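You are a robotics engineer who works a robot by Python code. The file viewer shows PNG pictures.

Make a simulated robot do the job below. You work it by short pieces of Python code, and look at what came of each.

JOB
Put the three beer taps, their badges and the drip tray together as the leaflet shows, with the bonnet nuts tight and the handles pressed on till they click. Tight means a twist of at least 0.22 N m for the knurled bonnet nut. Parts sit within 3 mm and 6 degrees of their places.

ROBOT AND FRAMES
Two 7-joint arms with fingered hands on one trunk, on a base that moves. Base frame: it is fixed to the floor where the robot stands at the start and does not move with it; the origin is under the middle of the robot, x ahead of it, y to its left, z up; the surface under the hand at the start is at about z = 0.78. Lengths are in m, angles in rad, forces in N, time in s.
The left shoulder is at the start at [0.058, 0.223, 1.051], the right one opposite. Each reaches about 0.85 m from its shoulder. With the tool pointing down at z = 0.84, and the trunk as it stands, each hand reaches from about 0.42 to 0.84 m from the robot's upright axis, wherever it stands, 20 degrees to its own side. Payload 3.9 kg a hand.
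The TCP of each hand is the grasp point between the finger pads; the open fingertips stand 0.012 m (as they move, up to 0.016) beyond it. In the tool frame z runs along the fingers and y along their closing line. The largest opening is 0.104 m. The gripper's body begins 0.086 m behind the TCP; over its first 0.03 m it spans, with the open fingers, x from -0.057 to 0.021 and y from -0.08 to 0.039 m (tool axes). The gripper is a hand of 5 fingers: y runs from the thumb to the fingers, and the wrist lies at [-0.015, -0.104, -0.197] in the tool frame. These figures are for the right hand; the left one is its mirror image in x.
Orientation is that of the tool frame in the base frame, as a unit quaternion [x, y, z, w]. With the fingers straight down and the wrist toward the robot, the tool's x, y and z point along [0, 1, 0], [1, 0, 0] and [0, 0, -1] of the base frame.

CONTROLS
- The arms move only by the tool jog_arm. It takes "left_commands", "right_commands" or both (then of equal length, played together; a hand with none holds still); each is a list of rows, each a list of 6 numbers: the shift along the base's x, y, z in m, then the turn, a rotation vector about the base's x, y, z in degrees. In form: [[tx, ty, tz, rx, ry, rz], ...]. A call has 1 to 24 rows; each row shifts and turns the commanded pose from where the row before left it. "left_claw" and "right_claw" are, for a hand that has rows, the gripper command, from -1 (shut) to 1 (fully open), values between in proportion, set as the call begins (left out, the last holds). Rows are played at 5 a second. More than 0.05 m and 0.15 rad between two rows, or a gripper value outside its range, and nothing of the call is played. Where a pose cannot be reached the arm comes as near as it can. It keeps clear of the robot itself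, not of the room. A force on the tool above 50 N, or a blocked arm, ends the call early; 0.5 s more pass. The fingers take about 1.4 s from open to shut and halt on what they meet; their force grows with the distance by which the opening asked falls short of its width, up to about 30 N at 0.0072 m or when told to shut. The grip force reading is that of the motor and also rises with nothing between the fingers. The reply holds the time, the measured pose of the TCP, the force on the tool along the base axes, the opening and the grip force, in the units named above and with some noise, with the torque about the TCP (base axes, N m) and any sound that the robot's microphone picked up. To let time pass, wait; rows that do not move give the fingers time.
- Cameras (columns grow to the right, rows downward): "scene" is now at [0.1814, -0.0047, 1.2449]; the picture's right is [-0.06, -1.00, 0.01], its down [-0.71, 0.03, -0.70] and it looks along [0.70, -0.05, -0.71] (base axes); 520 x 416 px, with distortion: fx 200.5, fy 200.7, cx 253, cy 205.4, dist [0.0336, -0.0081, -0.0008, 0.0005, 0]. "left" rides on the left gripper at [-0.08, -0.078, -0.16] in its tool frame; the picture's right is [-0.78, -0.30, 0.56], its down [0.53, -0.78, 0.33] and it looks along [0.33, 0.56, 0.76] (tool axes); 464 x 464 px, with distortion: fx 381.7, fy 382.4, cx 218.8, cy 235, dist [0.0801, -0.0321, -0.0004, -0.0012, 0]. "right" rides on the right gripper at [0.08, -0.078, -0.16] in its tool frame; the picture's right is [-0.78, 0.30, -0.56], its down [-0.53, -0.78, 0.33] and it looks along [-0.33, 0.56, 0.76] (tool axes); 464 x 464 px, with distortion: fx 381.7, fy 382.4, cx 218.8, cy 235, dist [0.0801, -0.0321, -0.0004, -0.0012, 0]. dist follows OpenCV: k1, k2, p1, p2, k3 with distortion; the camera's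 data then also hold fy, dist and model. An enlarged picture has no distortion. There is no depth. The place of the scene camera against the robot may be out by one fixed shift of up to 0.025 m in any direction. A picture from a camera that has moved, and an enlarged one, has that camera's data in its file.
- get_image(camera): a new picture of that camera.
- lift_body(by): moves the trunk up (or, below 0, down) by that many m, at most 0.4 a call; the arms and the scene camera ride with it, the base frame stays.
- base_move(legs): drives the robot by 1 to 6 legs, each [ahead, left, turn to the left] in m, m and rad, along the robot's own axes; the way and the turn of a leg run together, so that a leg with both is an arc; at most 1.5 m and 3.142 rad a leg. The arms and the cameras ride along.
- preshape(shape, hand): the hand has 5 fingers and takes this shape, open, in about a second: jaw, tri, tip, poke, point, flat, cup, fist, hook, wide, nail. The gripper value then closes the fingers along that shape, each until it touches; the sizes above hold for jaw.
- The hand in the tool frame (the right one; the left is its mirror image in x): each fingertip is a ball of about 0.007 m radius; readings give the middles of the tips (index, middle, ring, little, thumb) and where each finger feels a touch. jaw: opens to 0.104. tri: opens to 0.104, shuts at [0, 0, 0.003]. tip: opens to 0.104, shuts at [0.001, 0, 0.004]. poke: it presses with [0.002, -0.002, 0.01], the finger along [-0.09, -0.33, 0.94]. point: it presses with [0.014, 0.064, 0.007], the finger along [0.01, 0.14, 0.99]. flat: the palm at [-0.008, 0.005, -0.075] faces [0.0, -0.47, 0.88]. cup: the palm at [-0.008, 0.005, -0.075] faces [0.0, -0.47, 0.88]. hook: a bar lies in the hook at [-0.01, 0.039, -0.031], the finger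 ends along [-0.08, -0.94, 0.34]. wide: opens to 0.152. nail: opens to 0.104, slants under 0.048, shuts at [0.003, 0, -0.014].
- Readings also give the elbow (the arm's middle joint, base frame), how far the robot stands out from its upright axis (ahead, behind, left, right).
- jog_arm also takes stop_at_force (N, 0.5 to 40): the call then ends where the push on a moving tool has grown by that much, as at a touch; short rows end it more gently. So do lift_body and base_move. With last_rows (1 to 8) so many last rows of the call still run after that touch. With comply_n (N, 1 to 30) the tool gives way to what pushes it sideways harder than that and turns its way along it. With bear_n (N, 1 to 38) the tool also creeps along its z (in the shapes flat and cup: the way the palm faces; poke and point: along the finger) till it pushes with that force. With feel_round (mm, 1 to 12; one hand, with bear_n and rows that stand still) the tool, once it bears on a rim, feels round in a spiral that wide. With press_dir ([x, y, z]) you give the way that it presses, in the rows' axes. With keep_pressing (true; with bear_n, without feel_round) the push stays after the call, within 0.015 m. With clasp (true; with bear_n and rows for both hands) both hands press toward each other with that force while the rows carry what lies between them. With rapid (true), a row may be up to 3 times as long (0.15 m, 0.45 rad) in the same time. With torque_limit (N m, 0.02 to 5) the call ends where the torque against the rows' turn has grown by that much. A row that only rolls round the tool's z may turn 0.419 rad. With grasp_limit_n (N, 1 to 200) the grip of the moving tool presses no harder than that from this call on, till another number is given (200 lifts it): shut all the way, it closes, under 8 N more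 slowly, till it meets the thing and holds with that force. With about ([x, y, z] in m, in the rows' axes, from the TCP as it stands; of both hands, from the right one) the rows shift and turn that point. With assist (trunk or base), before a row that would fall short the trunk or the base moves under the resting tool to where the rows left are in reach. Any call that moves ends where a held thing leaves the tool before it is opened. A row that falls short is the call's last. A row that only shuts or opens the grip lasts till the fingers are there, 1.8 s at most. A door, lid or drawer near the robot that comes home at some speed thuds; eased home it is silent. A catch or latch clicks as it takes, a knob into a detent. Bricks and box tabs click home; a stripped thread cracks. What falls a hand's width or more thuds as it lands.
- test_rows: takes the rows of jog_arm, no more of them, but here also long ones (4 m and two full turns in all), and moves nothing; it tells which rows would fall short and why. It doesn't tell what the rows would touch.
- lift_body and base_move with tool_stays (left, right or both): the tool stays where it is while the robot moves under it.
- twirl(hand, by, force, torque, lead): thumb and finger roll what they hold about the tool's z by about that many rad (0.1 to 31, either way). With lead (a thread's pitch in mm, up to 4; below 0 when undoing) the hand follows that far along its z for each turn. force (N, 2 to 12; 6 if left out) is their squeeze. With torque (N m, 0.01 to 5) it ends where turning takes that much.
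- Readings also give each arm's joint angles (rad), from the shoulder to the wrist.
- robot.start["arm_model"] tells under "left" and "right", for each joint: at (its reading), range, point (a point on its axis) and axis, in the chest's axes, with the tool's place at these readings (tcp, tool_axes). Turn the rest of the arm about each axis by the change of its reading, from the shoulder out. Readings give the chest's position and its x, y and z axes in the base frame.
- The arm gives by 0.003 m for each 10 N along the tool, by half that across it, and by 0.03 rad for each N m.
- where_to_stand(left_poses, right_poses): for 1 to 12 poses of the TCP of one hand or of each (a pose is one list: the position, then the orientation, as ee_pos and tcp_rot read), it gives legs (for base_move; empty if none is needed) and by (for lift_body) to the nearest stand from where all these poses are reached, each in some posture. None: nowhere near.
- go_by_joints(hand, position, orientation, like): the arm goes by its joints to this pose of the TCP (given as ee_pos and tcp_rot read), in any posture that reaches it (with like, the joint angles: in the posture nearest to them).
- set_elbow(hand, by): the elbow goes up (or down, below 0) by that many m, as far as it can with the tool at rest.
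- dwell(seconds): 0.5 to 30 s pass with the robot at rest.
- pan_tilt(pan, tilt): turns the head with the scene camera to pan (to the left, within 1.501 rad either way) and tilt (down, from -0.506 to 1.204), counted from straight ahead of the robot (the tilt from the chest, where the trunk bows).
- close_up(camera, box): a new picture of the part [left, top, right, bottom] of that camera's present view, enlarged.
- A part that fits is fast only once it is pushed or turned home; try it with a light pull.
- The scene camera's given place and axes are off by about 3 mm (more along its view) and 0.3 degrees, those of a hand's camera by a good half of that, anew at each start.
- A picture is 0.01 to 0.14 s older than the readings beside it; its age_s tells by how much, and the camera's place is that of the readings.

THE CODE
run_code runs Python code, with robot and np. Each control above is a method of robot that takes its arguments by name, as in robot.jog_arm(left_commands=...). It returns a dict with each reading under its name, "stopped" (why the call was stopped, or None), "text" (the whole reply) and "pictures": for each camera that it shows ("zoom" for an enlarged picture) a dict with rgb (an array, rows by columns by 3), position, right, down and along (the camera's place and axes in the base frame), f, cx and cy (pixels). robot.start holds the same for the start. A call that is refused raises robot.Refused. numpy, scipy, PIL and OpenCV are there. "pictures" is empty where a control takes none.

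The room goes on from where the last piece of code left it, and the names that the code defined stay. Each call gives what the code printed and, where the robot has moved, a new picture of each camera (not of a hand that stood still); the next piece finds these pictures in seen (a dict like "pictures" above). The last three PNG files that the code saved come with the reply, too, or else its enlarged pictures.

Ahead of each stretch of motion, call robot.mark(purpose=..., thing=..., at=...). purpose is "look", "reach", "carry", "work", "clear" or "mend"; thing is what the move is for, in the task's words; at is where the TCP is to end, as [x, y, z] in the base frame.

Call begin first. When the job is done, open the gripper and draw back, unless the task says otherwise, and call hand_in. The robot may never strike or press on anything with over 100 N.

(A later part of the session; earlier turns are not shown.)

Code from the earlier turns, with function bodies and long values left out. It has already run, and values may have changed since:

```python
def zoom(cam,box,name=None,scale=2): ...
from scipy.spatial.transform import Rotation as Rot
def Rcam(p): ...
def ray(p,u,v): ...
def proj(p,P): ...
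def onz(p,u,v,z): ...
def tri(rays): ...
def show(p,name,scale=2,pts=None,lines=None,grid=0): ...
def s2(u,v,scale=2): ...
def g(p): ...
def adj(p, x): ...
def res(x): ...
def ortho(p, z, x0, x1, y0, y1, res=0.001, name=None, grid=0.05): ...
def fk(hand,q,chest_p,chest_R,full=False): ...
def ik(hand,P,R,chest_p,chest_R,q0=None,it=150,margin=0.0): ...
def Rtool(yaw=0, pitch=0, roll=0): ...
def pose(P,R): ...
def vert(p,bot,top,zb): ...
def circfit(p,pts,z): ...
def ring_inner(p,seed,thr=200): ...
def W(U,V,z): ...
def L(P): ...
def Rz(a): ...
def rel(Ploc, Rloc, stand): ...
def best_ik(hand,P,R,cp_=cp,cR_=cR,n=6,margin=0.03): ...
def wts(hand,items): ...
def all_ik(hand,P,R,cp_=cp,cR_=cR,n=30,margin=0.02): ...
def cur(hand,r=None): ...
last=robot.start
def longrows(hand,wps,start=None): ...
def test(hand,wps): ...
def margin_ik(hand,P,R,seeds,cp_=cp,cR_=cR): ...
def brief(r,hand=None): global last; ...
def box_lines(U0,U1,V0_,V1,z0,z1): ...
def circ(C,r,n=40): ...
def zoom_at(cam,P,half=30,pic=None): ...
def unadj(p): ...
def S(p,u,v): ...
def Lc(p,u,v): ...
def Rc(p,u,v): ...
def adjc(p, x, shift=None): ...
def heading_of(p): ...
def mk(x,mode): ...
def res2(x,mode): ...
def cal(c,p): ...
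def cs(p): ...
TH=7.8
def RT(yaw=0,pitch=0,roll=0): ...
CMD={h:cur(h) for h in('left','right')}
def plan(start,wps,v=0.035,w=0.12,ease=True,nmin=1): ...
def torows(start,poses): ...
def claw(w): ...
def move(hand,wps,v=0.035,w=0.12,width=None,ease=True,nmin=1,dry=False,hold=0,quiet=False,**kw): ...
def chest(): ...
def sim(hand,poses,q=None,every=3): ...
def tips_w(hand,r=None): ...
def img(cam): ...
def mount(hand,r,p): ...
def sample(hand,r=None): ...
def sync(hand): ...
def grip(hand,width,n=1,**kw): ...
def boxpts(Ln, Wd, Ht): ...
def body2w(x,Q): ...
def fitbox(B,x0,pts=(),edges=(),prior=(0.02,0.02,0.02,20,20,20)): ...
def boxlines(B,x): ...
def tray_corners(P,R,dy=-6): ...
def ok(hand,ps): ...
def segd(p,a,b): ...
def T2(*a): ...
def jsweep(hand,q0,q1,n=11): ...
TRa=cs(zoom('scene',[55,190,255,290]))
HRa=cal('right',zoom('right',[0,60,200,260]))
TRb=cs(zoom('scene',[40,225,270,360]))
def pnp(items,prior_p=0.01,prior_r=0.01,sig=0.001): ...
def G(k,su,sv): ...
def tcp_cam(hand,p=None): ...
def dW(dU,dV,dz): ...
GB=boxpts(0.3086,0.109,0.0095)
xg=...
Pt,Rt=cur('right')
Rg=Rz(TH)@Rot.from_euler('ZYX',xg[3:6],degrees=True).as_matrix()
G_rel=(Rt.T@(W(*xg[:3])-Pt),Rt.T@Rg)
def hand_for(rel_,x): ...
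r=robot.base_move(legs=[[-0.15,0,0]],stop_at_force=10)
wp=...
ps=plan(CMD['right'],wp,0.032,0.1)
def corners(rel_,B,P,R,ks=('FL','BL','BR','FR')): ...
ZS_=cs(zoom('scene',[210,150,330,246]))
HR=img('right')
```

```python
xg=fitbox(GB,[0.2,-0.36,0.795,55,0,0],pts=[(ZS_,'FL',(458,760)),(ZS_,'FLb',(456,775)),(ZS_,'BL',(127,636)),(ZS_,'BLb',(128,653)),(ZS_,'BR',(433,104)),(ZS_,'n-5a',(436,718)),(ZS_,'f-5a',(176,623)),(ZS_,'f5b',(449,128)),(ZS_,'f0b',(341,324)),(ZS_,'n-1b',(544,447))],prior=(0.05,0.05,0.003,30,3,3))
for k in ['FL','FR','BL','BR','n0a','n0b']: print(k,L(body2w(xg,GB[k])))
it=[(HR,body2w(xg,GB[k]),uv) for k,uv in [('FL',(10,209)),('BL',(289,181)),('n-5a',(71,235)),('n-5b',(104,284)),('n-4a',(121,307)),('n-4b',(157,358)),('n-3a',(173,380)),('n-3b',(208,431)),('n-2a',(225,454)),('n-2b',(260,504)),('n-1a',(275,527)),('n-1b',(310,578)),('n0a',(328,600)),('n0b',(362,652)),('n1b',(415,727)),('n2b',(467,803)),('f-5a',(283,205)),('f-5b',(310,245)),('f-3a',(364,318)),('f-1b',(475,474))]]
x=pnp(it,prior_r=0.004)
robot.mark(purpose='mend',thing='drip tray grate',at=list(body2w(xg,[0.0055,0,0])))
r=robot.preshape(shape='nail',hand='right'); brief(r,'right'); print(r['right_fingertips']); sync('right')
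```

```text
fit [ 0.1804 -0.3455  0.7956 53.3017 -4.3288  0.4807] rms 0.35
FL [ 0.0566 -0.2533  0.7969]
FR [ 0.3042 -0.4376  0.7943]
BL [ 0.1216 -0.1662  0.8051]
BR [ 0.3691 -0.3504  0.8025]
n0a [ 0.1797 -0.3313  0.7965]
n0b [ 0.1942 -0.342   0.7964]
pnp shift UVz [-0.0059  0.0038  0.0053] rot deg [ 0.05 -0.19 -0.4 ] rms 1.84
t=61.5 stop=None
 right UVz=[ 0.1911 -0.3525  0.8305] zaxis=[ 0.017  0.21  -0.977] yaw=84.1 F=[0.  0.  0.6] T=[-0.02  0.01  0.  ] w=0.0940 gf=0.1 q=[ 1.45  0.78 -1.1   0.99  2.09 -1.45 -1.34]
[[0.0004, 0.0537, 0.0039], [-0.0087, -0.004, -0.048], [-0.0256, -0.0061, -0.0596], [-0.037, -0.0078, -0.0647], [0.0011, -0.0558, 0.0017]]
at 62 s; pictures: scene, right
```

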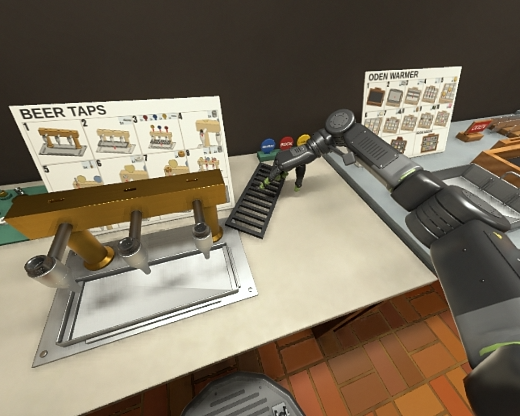

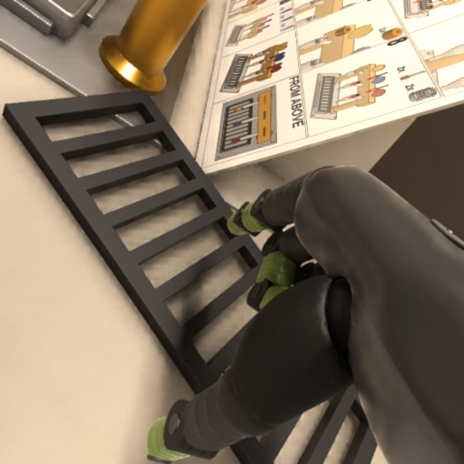

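```python
r=move('right',[(W(0.1875,-0.3445,0.812),RT(53.3,0))],v=0.02,w=0.09,width=0.024,hold=2); sample('right'); print(r['right_fingertips'])
HR=cal('right',zoom('right',[130,220,310,400])); ZS_=cs(zoom_at('scene',W(0.185,-0.34,0.82),30))
GS=[body2w(xg,np.linspace(GB[a],GB[b],6)) for k in range(-5,6) for a,b in [('n%da'%k,'n%db'%k),('n%db'%k,'f%db'%k),('f%db'%k,'f%da'%k),('f%da'%k,'n%da'%k)]]+boxlines(GB,xg)[:4]
show(HR,'a.png',2,grid=50,lines=GS,pts=tips_w('right')); show(ZS_,'b.png',2,grid=50,pts=tips_w('right'))
```

```text
t=66.4 stop=None
 right UVz=[ 0.1878 -0.3453  0.8132] zaxis=[-0.003 -0.001 -1.   ] yaw=53.1 F=[ 1.   0.5 -0.2] T=[0.   0.03 0.  ] w=0.0242 gf=0.0 q=[ 1.48  0.93 -1.26  1.43  1.71 -1.06 -0.53]
  | left_mean force: [-0.01, 0.12, 0.13]
  | right_mean force: [-0.07, -0.07, -0.02]
  | right joints allow a turn about the tool's z of: [3.665, -1.396]
  meas-cmd [ 0.0003 -0.0008  0.0012] 0.24
[[0.0009, 0.0199, -0.0131], [-0.0086, -0.0039, -0.0464], [-0.0249, -0.0074, -0.0551], [-0.0362, -0.0079, -0.0622], [0.002, -0.0196, -0.0149]]
at 66 s; pictures: scene, right, a.png, b.png
```

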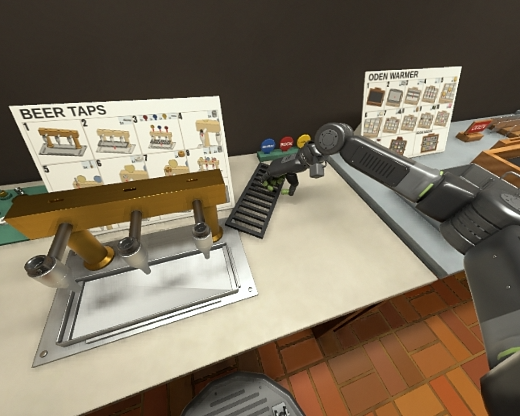

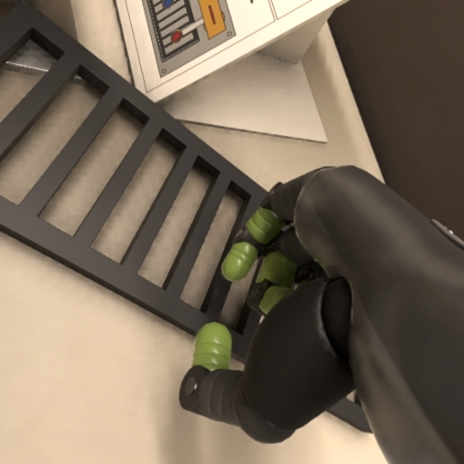

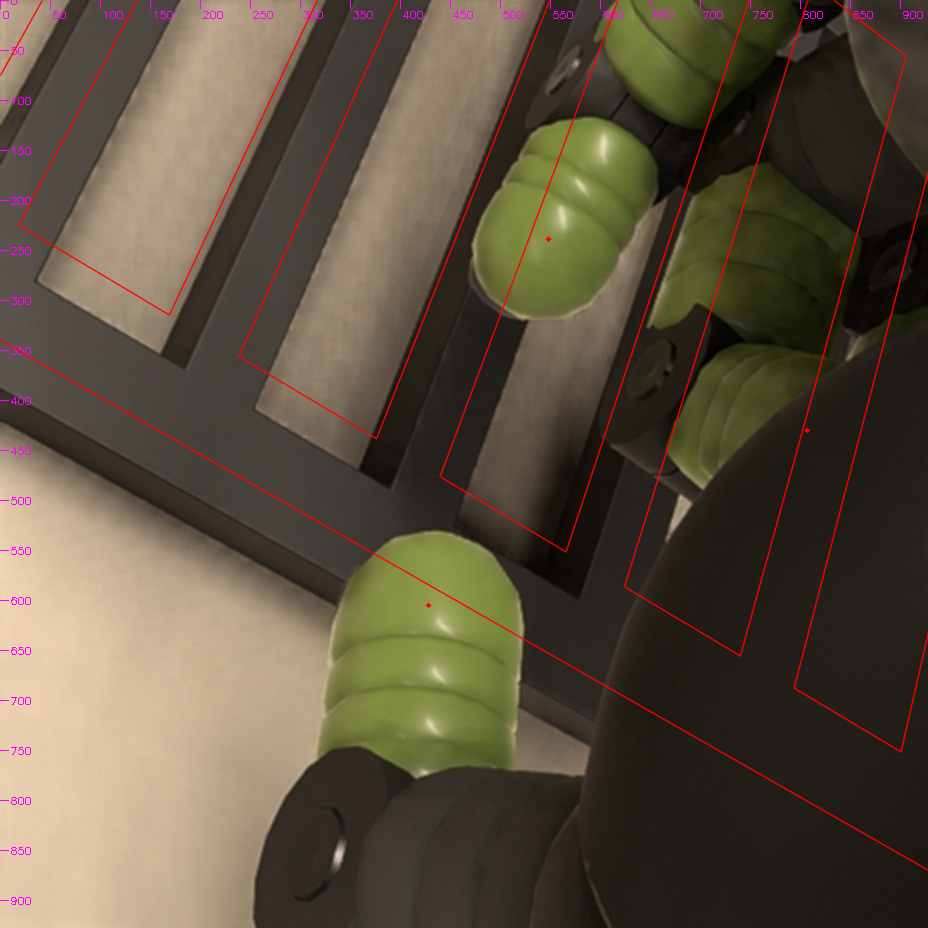

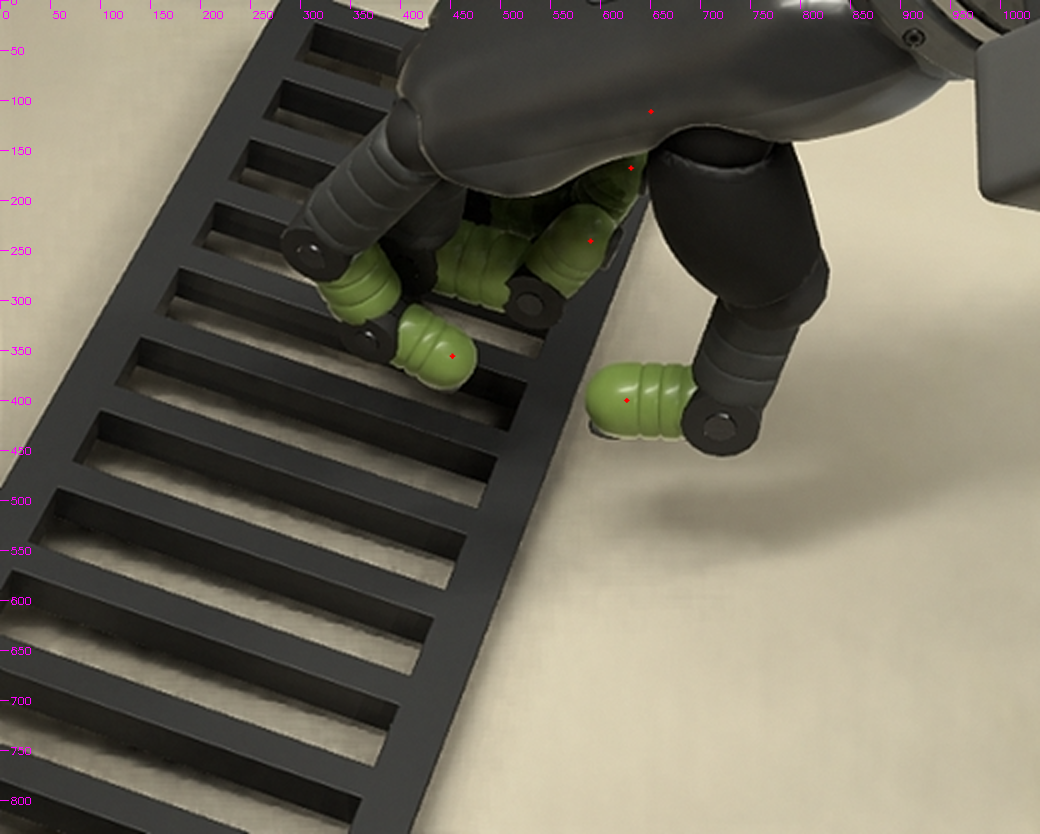

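```python
it=[(HR,body2w(xg,GB[k]),uv) for k,uv in [('n-2a',(35,282)),('n-2b',(185,370)),('n-1a',(253,409)),('n-1b',(392,490)),('n0a',(454,527)),('n0b',(580,599))]]
x=pnp(it,prior_p=0.006,prior_r=0.002)
Hc=adj(HR,x)
def w2body(x,P): return (Rz(TH)@Rot.from_euler('ZYX',x[3:6],degrees=True).as_matrix()).T@(np.array(P)-W(*x[:3]))
for name,a,b in [('index',(547,245),(446,358)),('thumb',(432,617),(622,399))]:
    P,e=T2((Hc,a),(ZS_,b)); print(name,P,e,w2body(xg,W(*P)))
print(np.array([L(t) for t in tips_w('right')])[[0,4]])
```

```text
pnp shift UVz [-0.0226  0.0214  0.0016] rot deg [ 0.03  0.04 -0.03] rms 0.38
index [ 0.1613 -0.3117  0.8552] [0.0063 0.0063] [0.0201 0.036  0.058 ]
thumb [ 0.133  -0.3372  0.8661] [0.0051 0.0051] [-0.0163  0.0435  0.0716]
[[ 0.199  -0.3289  0.8263]
 [ 0.1745 -0.3598  0.8282]]
at 66 s; pictures: none, as the robot has not moved
```

```python
it=[(HR,body2w(xg,GB[k]),uv) for k,uv in [('n-1a',(35,282)),('n-1b',(185,370)),('n0a',(253,409)),('n0b',(392,490)),('n1a',(454,527)),('n1b',(580,599))]]
x=pnp(it,prior_p=0.006,prior_r=0.002)
Hc=adj(HR,x)
for name,a,b in [('index',(547,245),(446,358)),('thumb',(432,617),(622,399))]:
    P,e=T2((Hc,a),(ZS_,b)); print(name,P,e,w2body(xg,W(*P)))
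for t in tips_w('right')[[0,4]]: print(w2body(xg,t+x[:3]))
```

```text
pnp shift UVz [-0.0013  0.0055  0.0015] rot deg [ 0.02  0.02 -0.04] rms 0.37
index [ 0.194  -0.3248  0.8313] [0.0003 0.0003] [0.0273 0.0017 0.0337]
thumb [ 0.1697 -0.3554  0.8343] [0.0003 0.0003] [-0.0115  0.003   0.0396]
[ 0.0304 -0.0004  0.0299]
[-0.0088  0.0008  0.0348]
at 66 s; pictures: none, as the robot has not moved
```

```python
Rg=Rz(TH)@Rot.from_euler('ZYX',xg[3:6],degrees=True).as_matrix()
d=Rg@np.array([-0.001,-0.0012,0]); d[2]=0
P,R=CMD['right']
r=move('right',[(P+d+[0,0,-0.02],R),(P+d+[0,0,-0.044],R)],v=0.006,stop_at_force=3); sample('right'); print(r['right_fingertips'])
HR=cal('right',zoom('right',[130,220,310,400])); ZS_=cs(zoom_at('scene',W(0.185,-0.34,0.80),30))
show(HR,'a.png',2,grid=50); show(ZS_,'b.png',2,grid=50)
```

```text
t=69.1 stop=stopped in row 9 (right hand): the force on the tool changed by as much as was asked; the commanded pose now lies on the row's line, as far along as the tool got
 right UVz=[ 0.1898 -0.3455  0.7725] zaxis=[-0.003 -0.001 -1.   ] yaw=53.1 F=[-0.1  0.2  2. ] T=[ 0.03 -0.    0.  ] w=0.0245 gf=0.0 q=[ 1.4   0.92 -1.26  1.4   1.7  -1.   -0.58]
  | right_touch: [[0.0062, 0.0152, -0.0067], -, -, -, -]
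  | right joints allow a turn about the tool's z of: [3.665, -1.396]
  | stopped in row 9 (right hand): the force on the tool changed by as much as was asked; the commanded pose now lies on the row's line, as far along as the tool got
  meas-cmd [0. 0. 0.] 0.0
[[0.0015, 0.0193, -0.0143], [-0.0086, -0.0039, -0.0464], [-0.0249, -0.0074, -0.0551], [-0.0362, -0.0079, -0.0622], [0.002, -0.0196, -0.0149]]
at 69 s; pictures: scene, right, a.png, b.png
```

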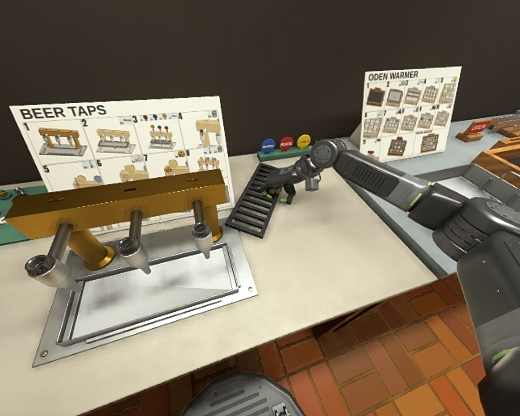

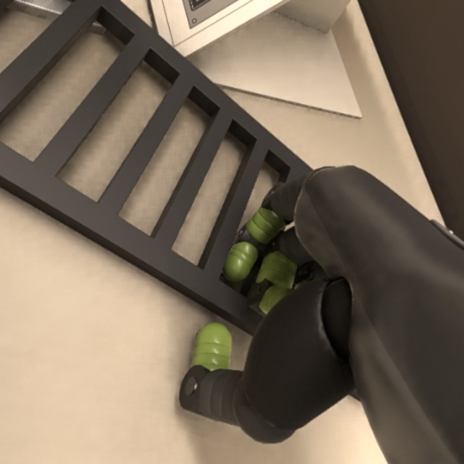

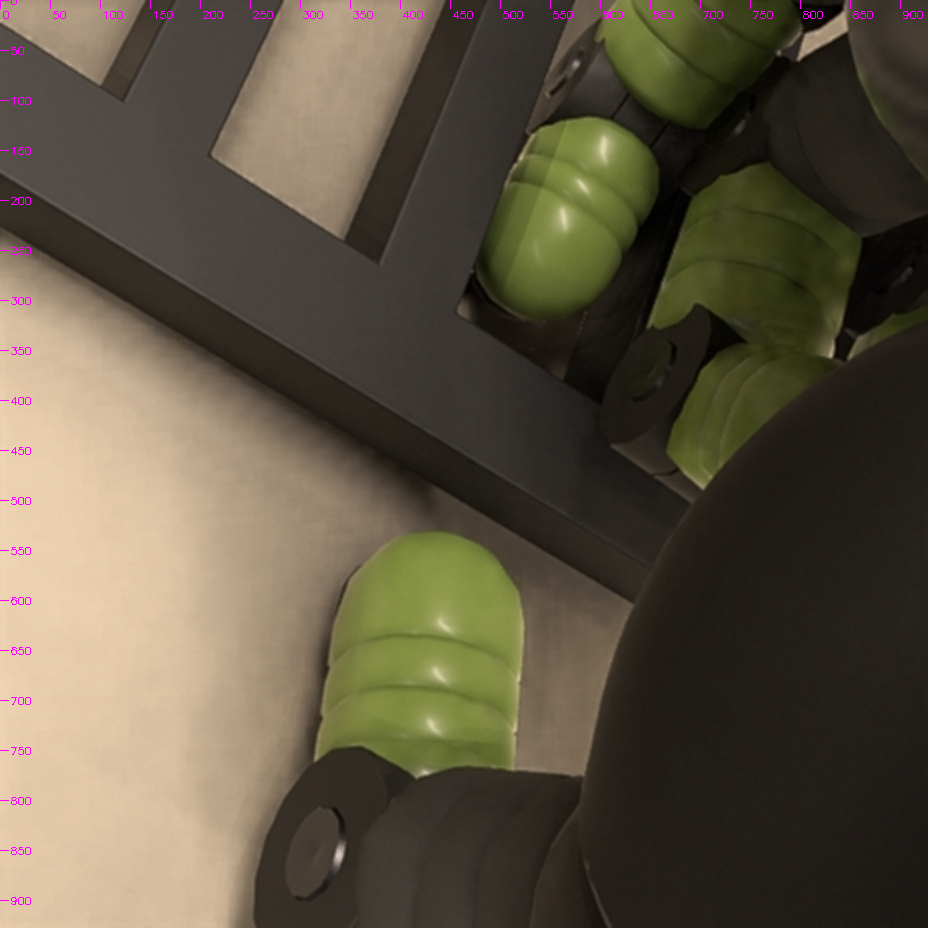

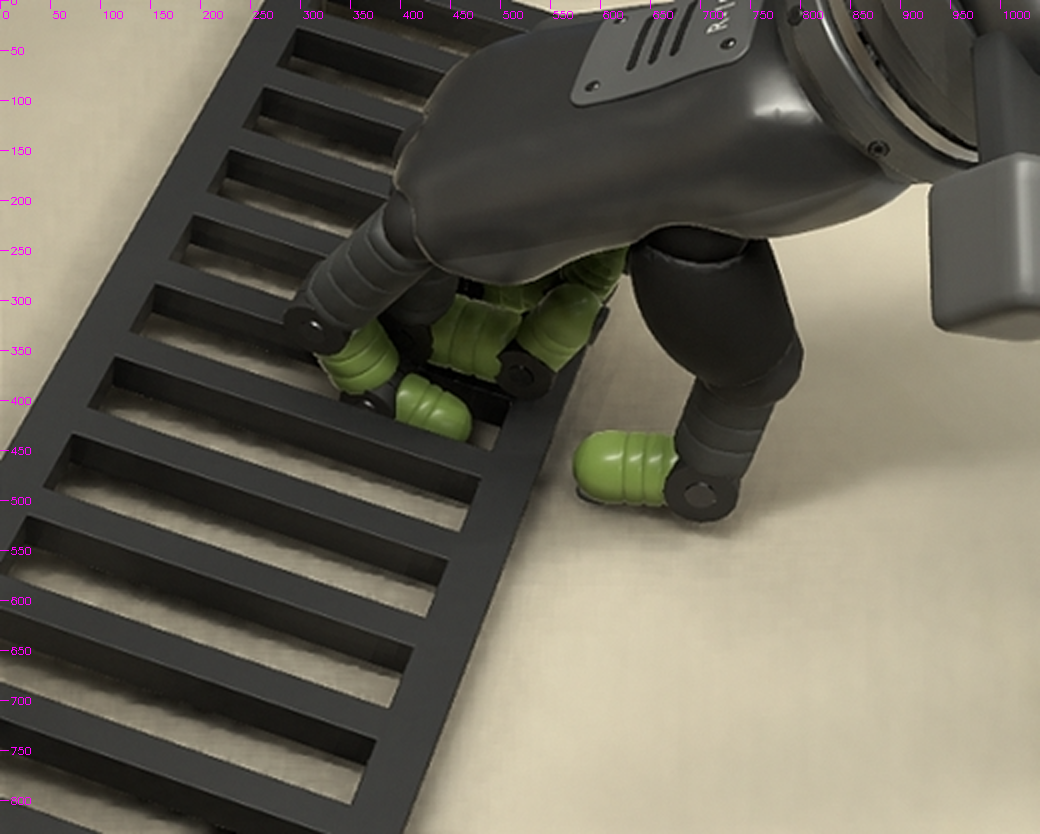

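```python
r=grip('right',0.0,n=7,grasp_limit_n=12,bear_n=2); print(r['right_fingertips']); sync('right'); sample('right')
HR0=cal('right',zoom('right',[130,220,310,400])); show(HR0,'c.png',2)
robot.mark(purpose='carry',thing='drip tray grate',at=list(W(-0.05,0,0.805)))
P,R=CMD['right']
r=move('right',[(P+[0,0,0.018],R)],v=0.005,hold=4); print(r['right_fingertips']); sample('right')
ZS_=cs(zoom('scene',[210,150,330,246])); HR=img('right'); show(ZS_,'a.png',2,grid=50); show(HR,'b.png',2,grid=50)
```

```text
t=72.3 stop=None
 right UVz=[ 0.1899 -0.346   0.772 ] zaxis=[-0.003 -0.001 -1.   ] yaw=53.1 F=[-1.  1.  2.] T=[ 0.05 -0.03 -0.02] w=0.0073 gf=12.3 q=[ 1.4   0.92 -1.26  1.4   1.7  -1.   -0.58]
  | left_mean force: [-0.06, -0.18, 0.15]
  | right_mean force: [-1.19, 0.33, 2.6]
  | right_touch: [[0.0033, 0.0053, -0.0125], -, -, -, [0.0021, -0.007, -0.0171]]
  | right joints allow a turn about the tool's z of: [3.665, -1.396]
[[0.0043, 0.0087, -0.014], [-0.0083, -0.0033, -0.0579], [-0.0247, -0.0043, -0.0666], [-0.0367, -0.0061, -0.0714], [0.0019, -0.0121, -0.016]]
t=74.4 stop=None
 right UVz=[ 0.1902 -0.3465  0.7905] zaxis=[-0.003 -0.001 -1.   ] yaw=53.1 F=[-0.6  0.5 -1.6] T=[-0.03  0.02 -0.02] w=0.0065 gf=11.8 q=[ 1.43  0.92 -1.25  1.42  1.69 -1.04 -0.55]
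  | left_mean force: [0.07, 0.1, -0.05]
  | right_mean force: [0.04, -0.02, -1.03]
  | right_touch: [[0.0016, 0.0051, -0.0119], -, -, -, [0.0023, -0.0064, -0.0146]]
  | right joints allow a turn about the tool's z of: [3.665, -1.396]
  meas-cmd [ 0.0002 -0.0004  0.0005] 0.0
[[0.0035, 0.0104, -0.0132], [-0.0083, -0.0033, -0.0579], [-0.0247, -0.0043, -0.0666], [-0.0372, -0.0047, -0.0707], [0.0018, -0.0108, -0.0165]]
at 74 s; pictures: scene, right, c.png, a.png, b.png
```

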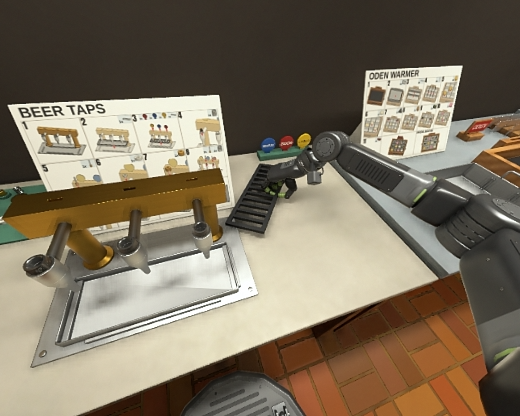

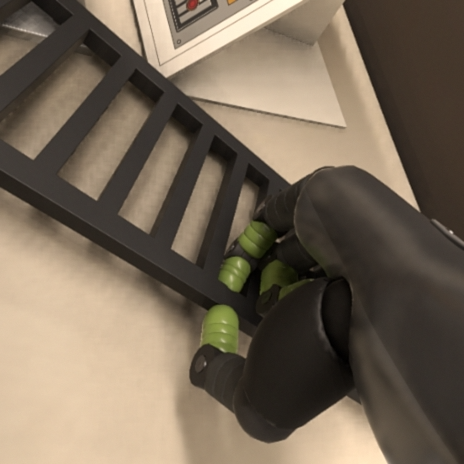

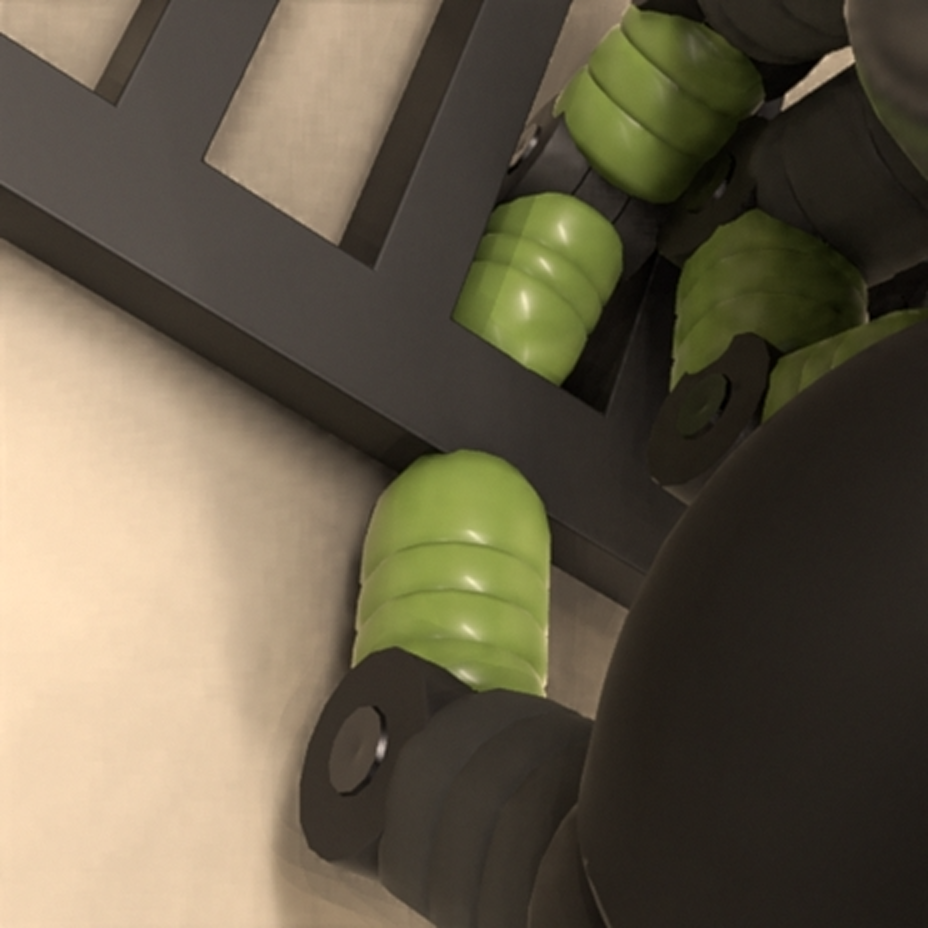

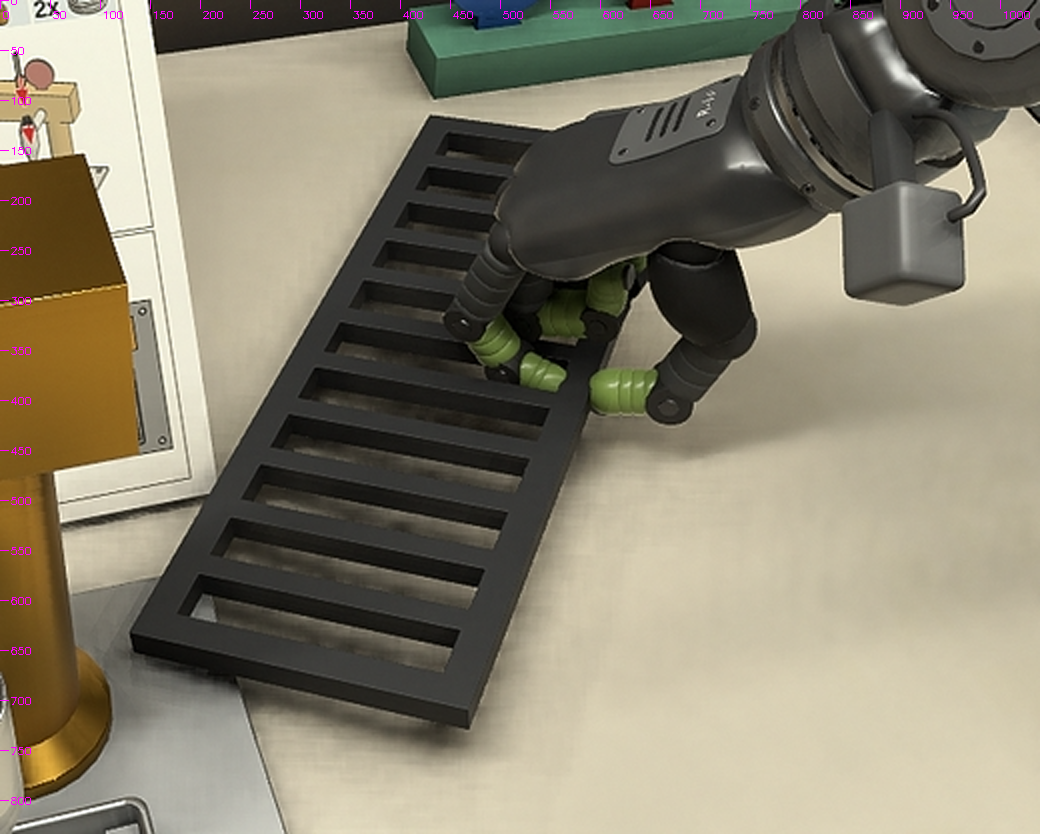

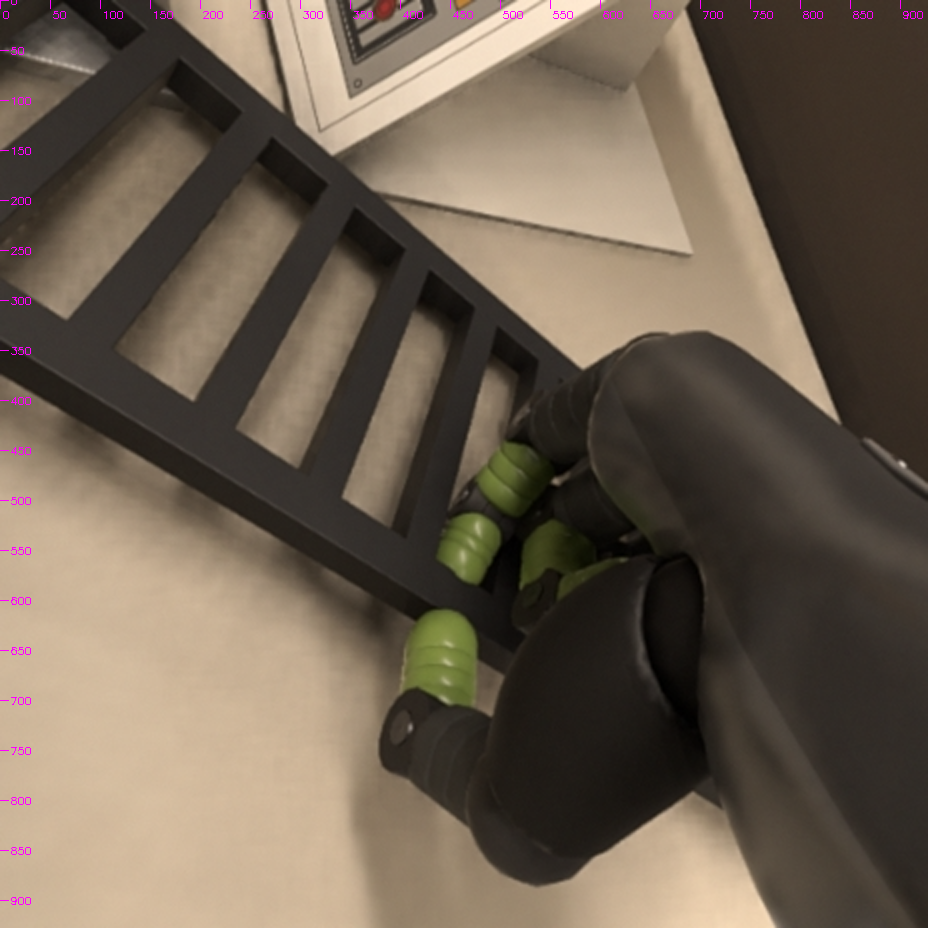

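```python
P,R=CMD['right']
r=move('right',[(P+dW(0,-0.002,0.014),RT(53.1,14))],v=0.005,w=0.045,hold=4); print(r['right_fingertips']); sample('right')
ZS_=cs(zoom('scene',[210,150,330,246])); HR=img('right'); show(ZS_,'a.png',2,grid=50); show(HR,'b.png',2,grid=50)
show(cs(zoom_at('scene',W(0.185,-0.34,0.82),20)),'c.png',2)
```

```text
t=76.7 stop=None
 right UVz=[ 0.1899 -0.3495  0.8053] zaxis=[ 0.15   0.196 -0.969] yaw=52.9 F=[ 0.2  0.3 -3.1] T=[-0.09  0.03 -0.05] w=0.0065 gf=12.1 q=[ 1.28  1.03 -1.12  1.48  1.88 -0.86 -0.74]
  | left_mean force: [-0.12, 0.16, 0.0]
  | right_mean force: [0.03, -0.04, -2.23]
  | right_touch: [[0.0108, 0.0045, -0.0149], -, -, -, [0.0051, -0.0068, -0.0142]]
  | right joints allow a turn about the tool's z of: [3.491, -2.269]
  meas-cmd [ 0.     -0.0014  0.0013] 0.35
[[0.01, 0.008, -0.0127], [-0.0083, -0.0033, -0.0579], [-0.0247, -0.0043, -0.0666], [-0.0372, -0.0047, -0.0707], [0.0029, -0.0119, -0.0156]]
at 77 s; pictures: scene, right, a.png, b.png, c.png
```

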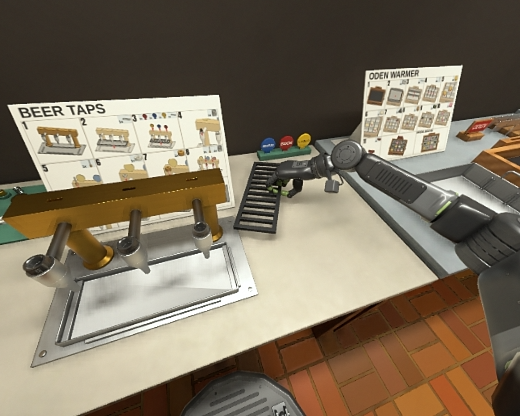

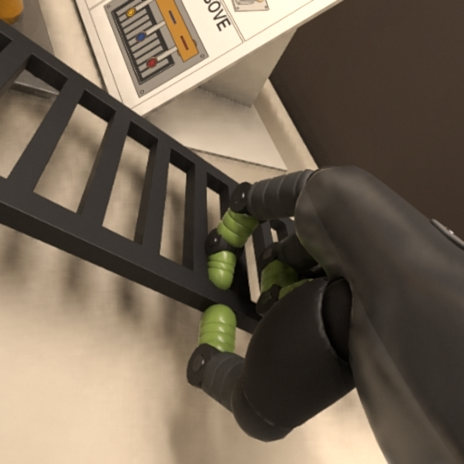

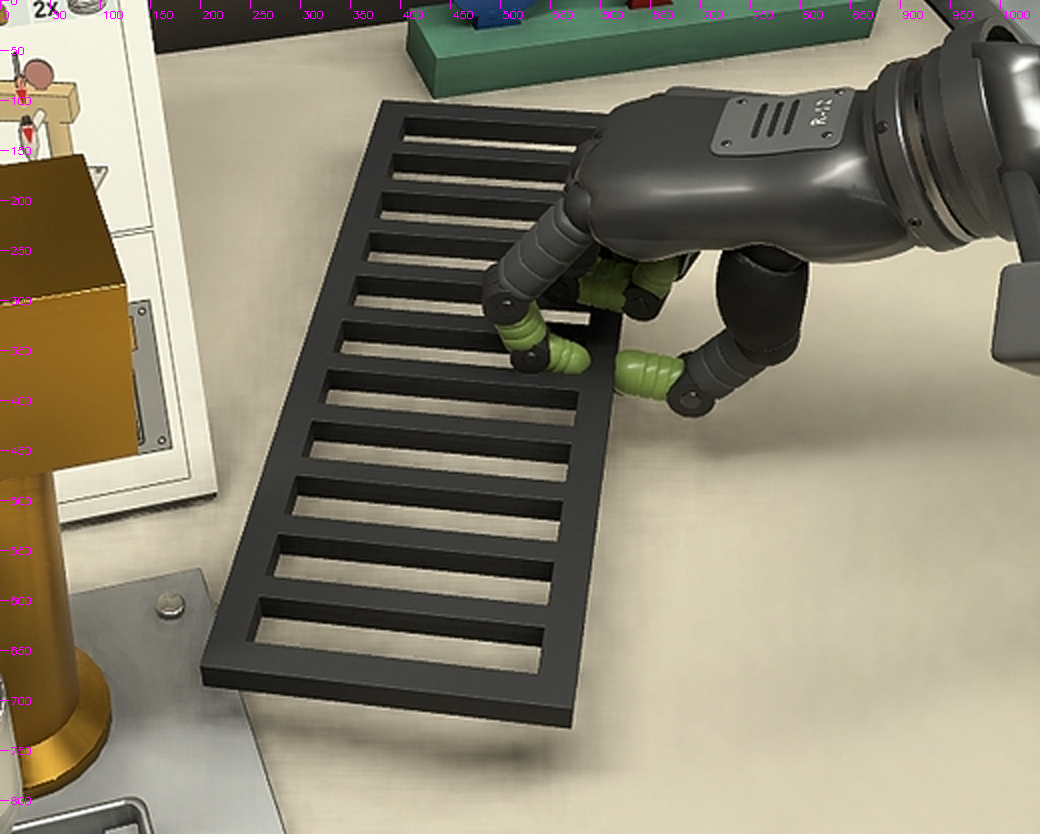

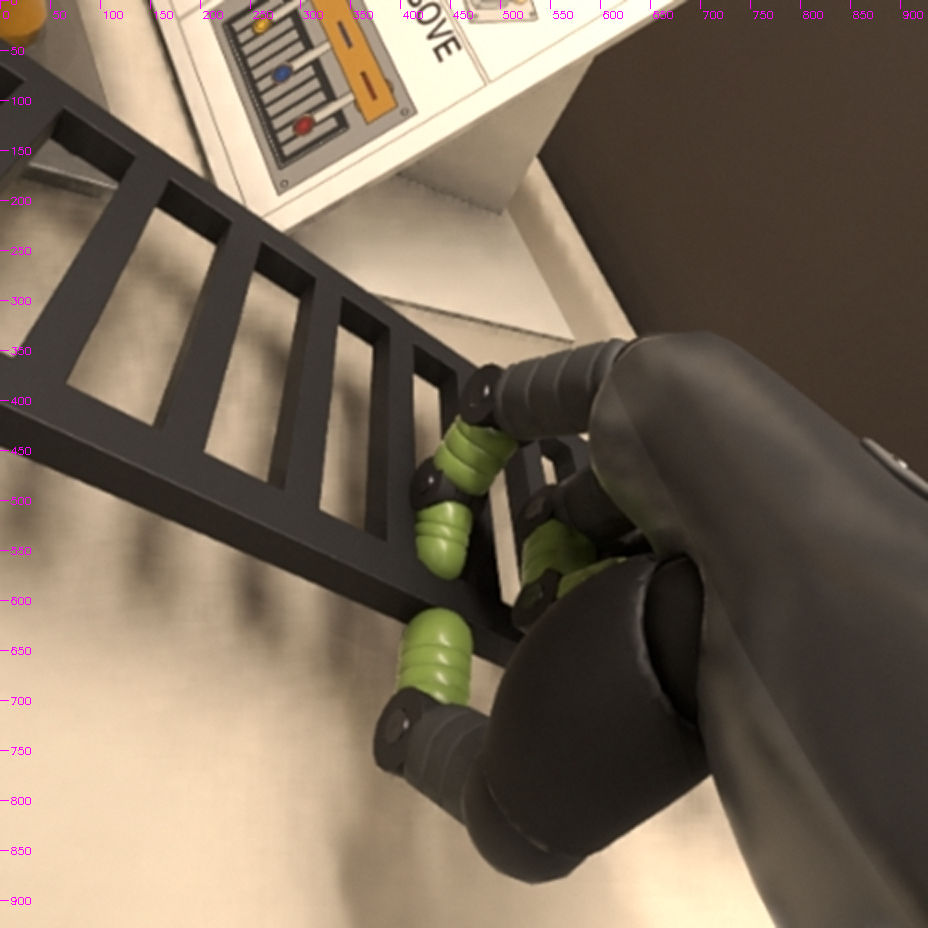

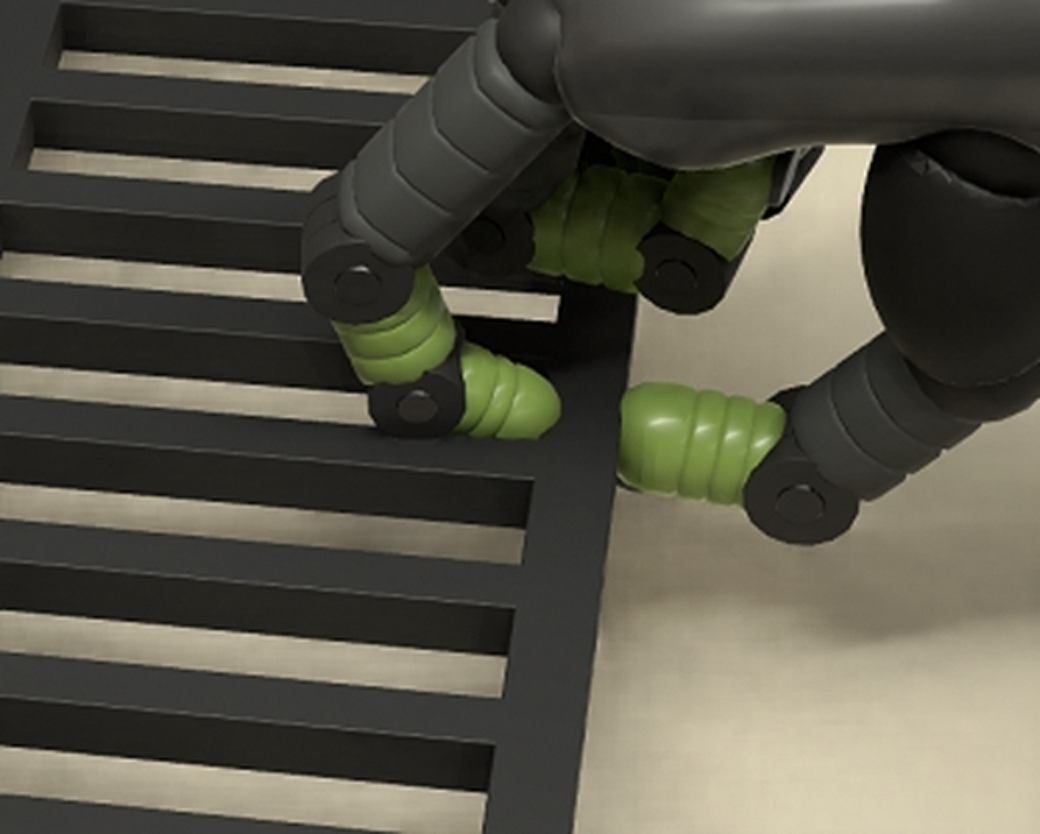

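```python
H2=img('right'); show(H2,'a.png',2,grid=50); print(np.abs(H2['rgb'].astype(float)-HR['rgb']).mean())
```

```text
3.5306632109591756
at 77 s; pictures: a.png
```

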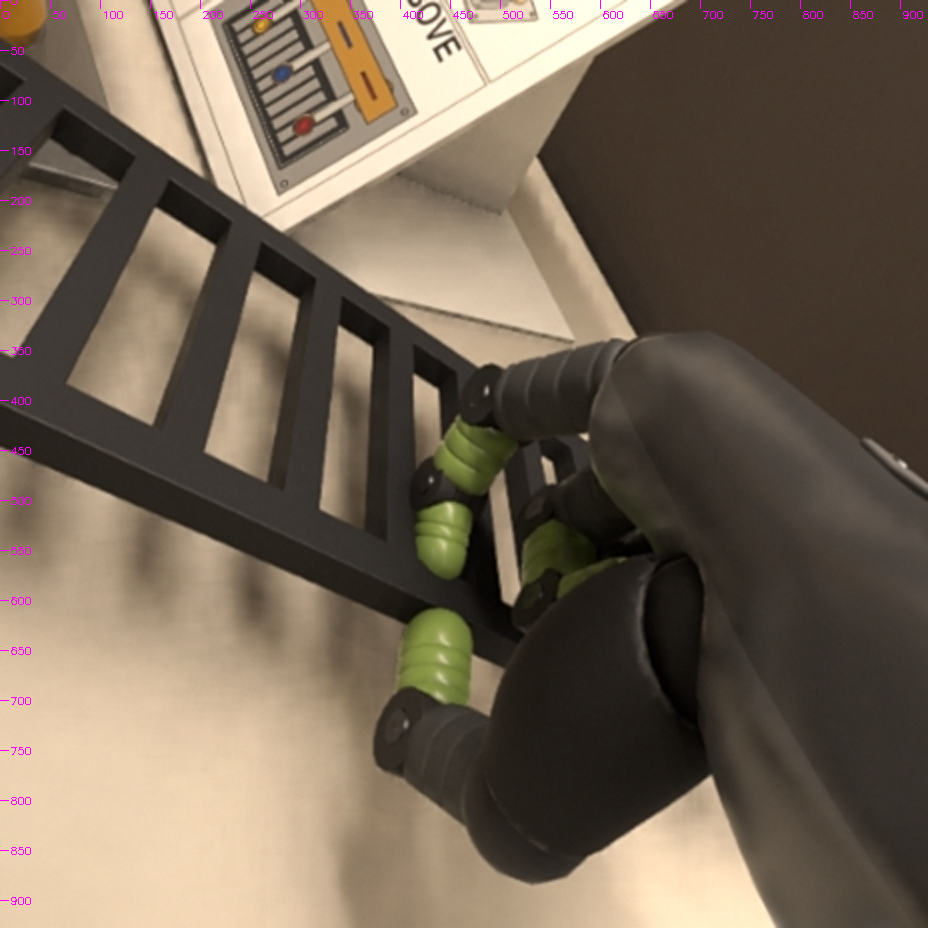

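```python
xg=fitbox(GB,[0.185,-0.35,0.825,66,3,0],pts=[(ZS_,'FL',(573,711)),(ZS_,'FLb',(571,728)),(ZS_,'BL',(200,667)),(ZS_,'BLb',(203,685)),(ZS_,'BR',(382,100)),(ZS_,'n-5a',(540,674)),(ZS_,'f-5a',(246,641)),(ZS_,'f5b',(404,117)),(ZS_,'f0b',(343,322)),(ZS_,'n-1b',(578,391))],prior=(0.05,0.05,0.03,30,30,30))
Hh=adj(HR,np.r_[dW(-0.0013,0.0055,0.0015),0,0,0])
xg=fitbox(GB,xg,pts=[(ZS_,'FL',(573,711)),(ZS_,'FLb',(571,728)),(ZS_,'BL',(200,667)),(ZS_,'BLb',(203,685)),(ZS_,'BR',(382,100)),(ZS_,'n-5a',(540,674)),(ZS_,'f-5a',(246,641)),(ZS_,'f5b',(404,117)),(ZS_,'f0b',(343,322)),(ZS_,'n-1b',(578,391)),
(Hh,'n-1a',(318,511)),(Hh,'n-1b',(387,542)),(Hh,'n-2a',(203,453)),(Hh,'n-2b',(286,490)),(Hh,'n-3a',(65,384)),(Hh,'n-3b',(166,430)),(Hh,'f-4a',(63,108)),(Hh,'f-3a',(168,178)),(Hh,'f-2a',(260,241)),(Hh,'f-1a',(341,296)),(Hh,'f0a',(413,345))],prior=(0.05,0.05,0.03,30,30,30))
for k in ['FLb','FRb','BLb','BRb']: print(k,L(body2w(xg,GB[k])))
Pt,Rt=cur('right'); OFF=dW(-0.0013,0.0055,0.0025)
Rg=Rz(TH)@Rot.from_euler('ZYX',xg[3:6],degrees=True).as_matrix()
G_rel=(Rt.T@(W(*xg[:3])-Pt-OFF),Rt.T@Rg); print(G_rel)
P,R=hand_for(G_rel,(-0.055,0,0.82,0,5,0)); print(L(P),Rz(-TH)@R)
```

```text
fit [ 0.177  -0.3502  0.8267 62.5758  5.5596  2.4061] rms 0.23
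fit [ 0.1787 -0.3508  0.8256 62.4419  6.2282  2.0832] rms 0.4
FLb [ 0.0415 -0.2797  0.8218]
FRb [ 0.3144 -0.4234  0.8106]
BLb [ 0.0917 -0.1836  0.8099]
BRb [ 0.3645 -0.3273  0.7988]
(array([ 0.0038, -0.0067, -0.0201]), array([[ 0.1652,  0.9861, -0.019 ],
       [ 0.9234, -0.1478,  0.3543],
       [ 0.3466, -0.0761, -0.9349]]))
[-0.044  -0.0063  0.8026] [[ 0.1629  0.9507  0.2637]
 [ 0.9861 -0.1478 -0.0761]
 [-0.0334  0.2725 -0.9616]]
at 77 s; pictures: none, as the robot has not moved
```

```python
def hf(x): 
    P,R=hand_for(G_rel,x); return P-OFF,R
r=move('right',[hf((0.172,-0.352,0.835,61,0.5,0))],v=0.005,w=0.035); print(r['right_fingertips'][0],r['right_fingertips'][4])
r=robot.base_move(legs=[[-0.15,0,0]],stop_at_force=10); brief(r,'right'); print(r['robot x, y, heading'],r['right_fingertips'][0],r['right_fingertips'][4]); sample('right'); sync('right')
ZS_=cs(zoom('scene',[190,160,340,280])); HR=img('right'); show(ZS_,'a.png',2,grid=50); show(HR,'b.png',2,grid=50)
```

```text
t=78.1 stop=None
 right UVz=[ 0.1841 -0.351   0.8178] zaxis=[ 0.232  0.261 -0.937] yaw=52.0 F=[ 0.3 -0.  -3. ] T=[-0.08  0.    0.02] w=0.0054 gf=12.3 q=[ 1.21  1.09 -1.06  1.55  1.96 -0.75 -0.8 ]
  | right_touch: [[0.0088, 0.0042, -0.0153], -, -, -, [0.005, -0.0065, -0.014]]
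  | right joints allow a turn about the tool's z of: [0.349, -2.443]
  meas-cmd [-0.0007 -0.0013  0.0017] 0.17
[0.0109, 0.0075, -0.0137] [0.0026, -0.0117, -0.0163]
t=81.8 stop=None
 right UVz=[ 0.0343 -0.3511  0.8159] zaxis=[ 0.231  0.263 -0.937] yaw=52.1 F=[ 1.2 -0.2 -0.8] T=[-0.05  0.06  0.03] w=0.0065 gf=11.8 q=[ 1.21  1.09 -1.06  1.55  1.96 -0.75 -0.8 ]
  | right_touch: [[0.0038, 0.0058, -0.0148], -, -, -, [0.0036, -0.0069, -0.0135]]
[-0.2938, -0.2363, 0.133] [0.004, 0.0096, -0.0136] [0.0041, -0.012, -0.0164]
at 82 s; pictures: scene, right, left, a.png, b.png
```

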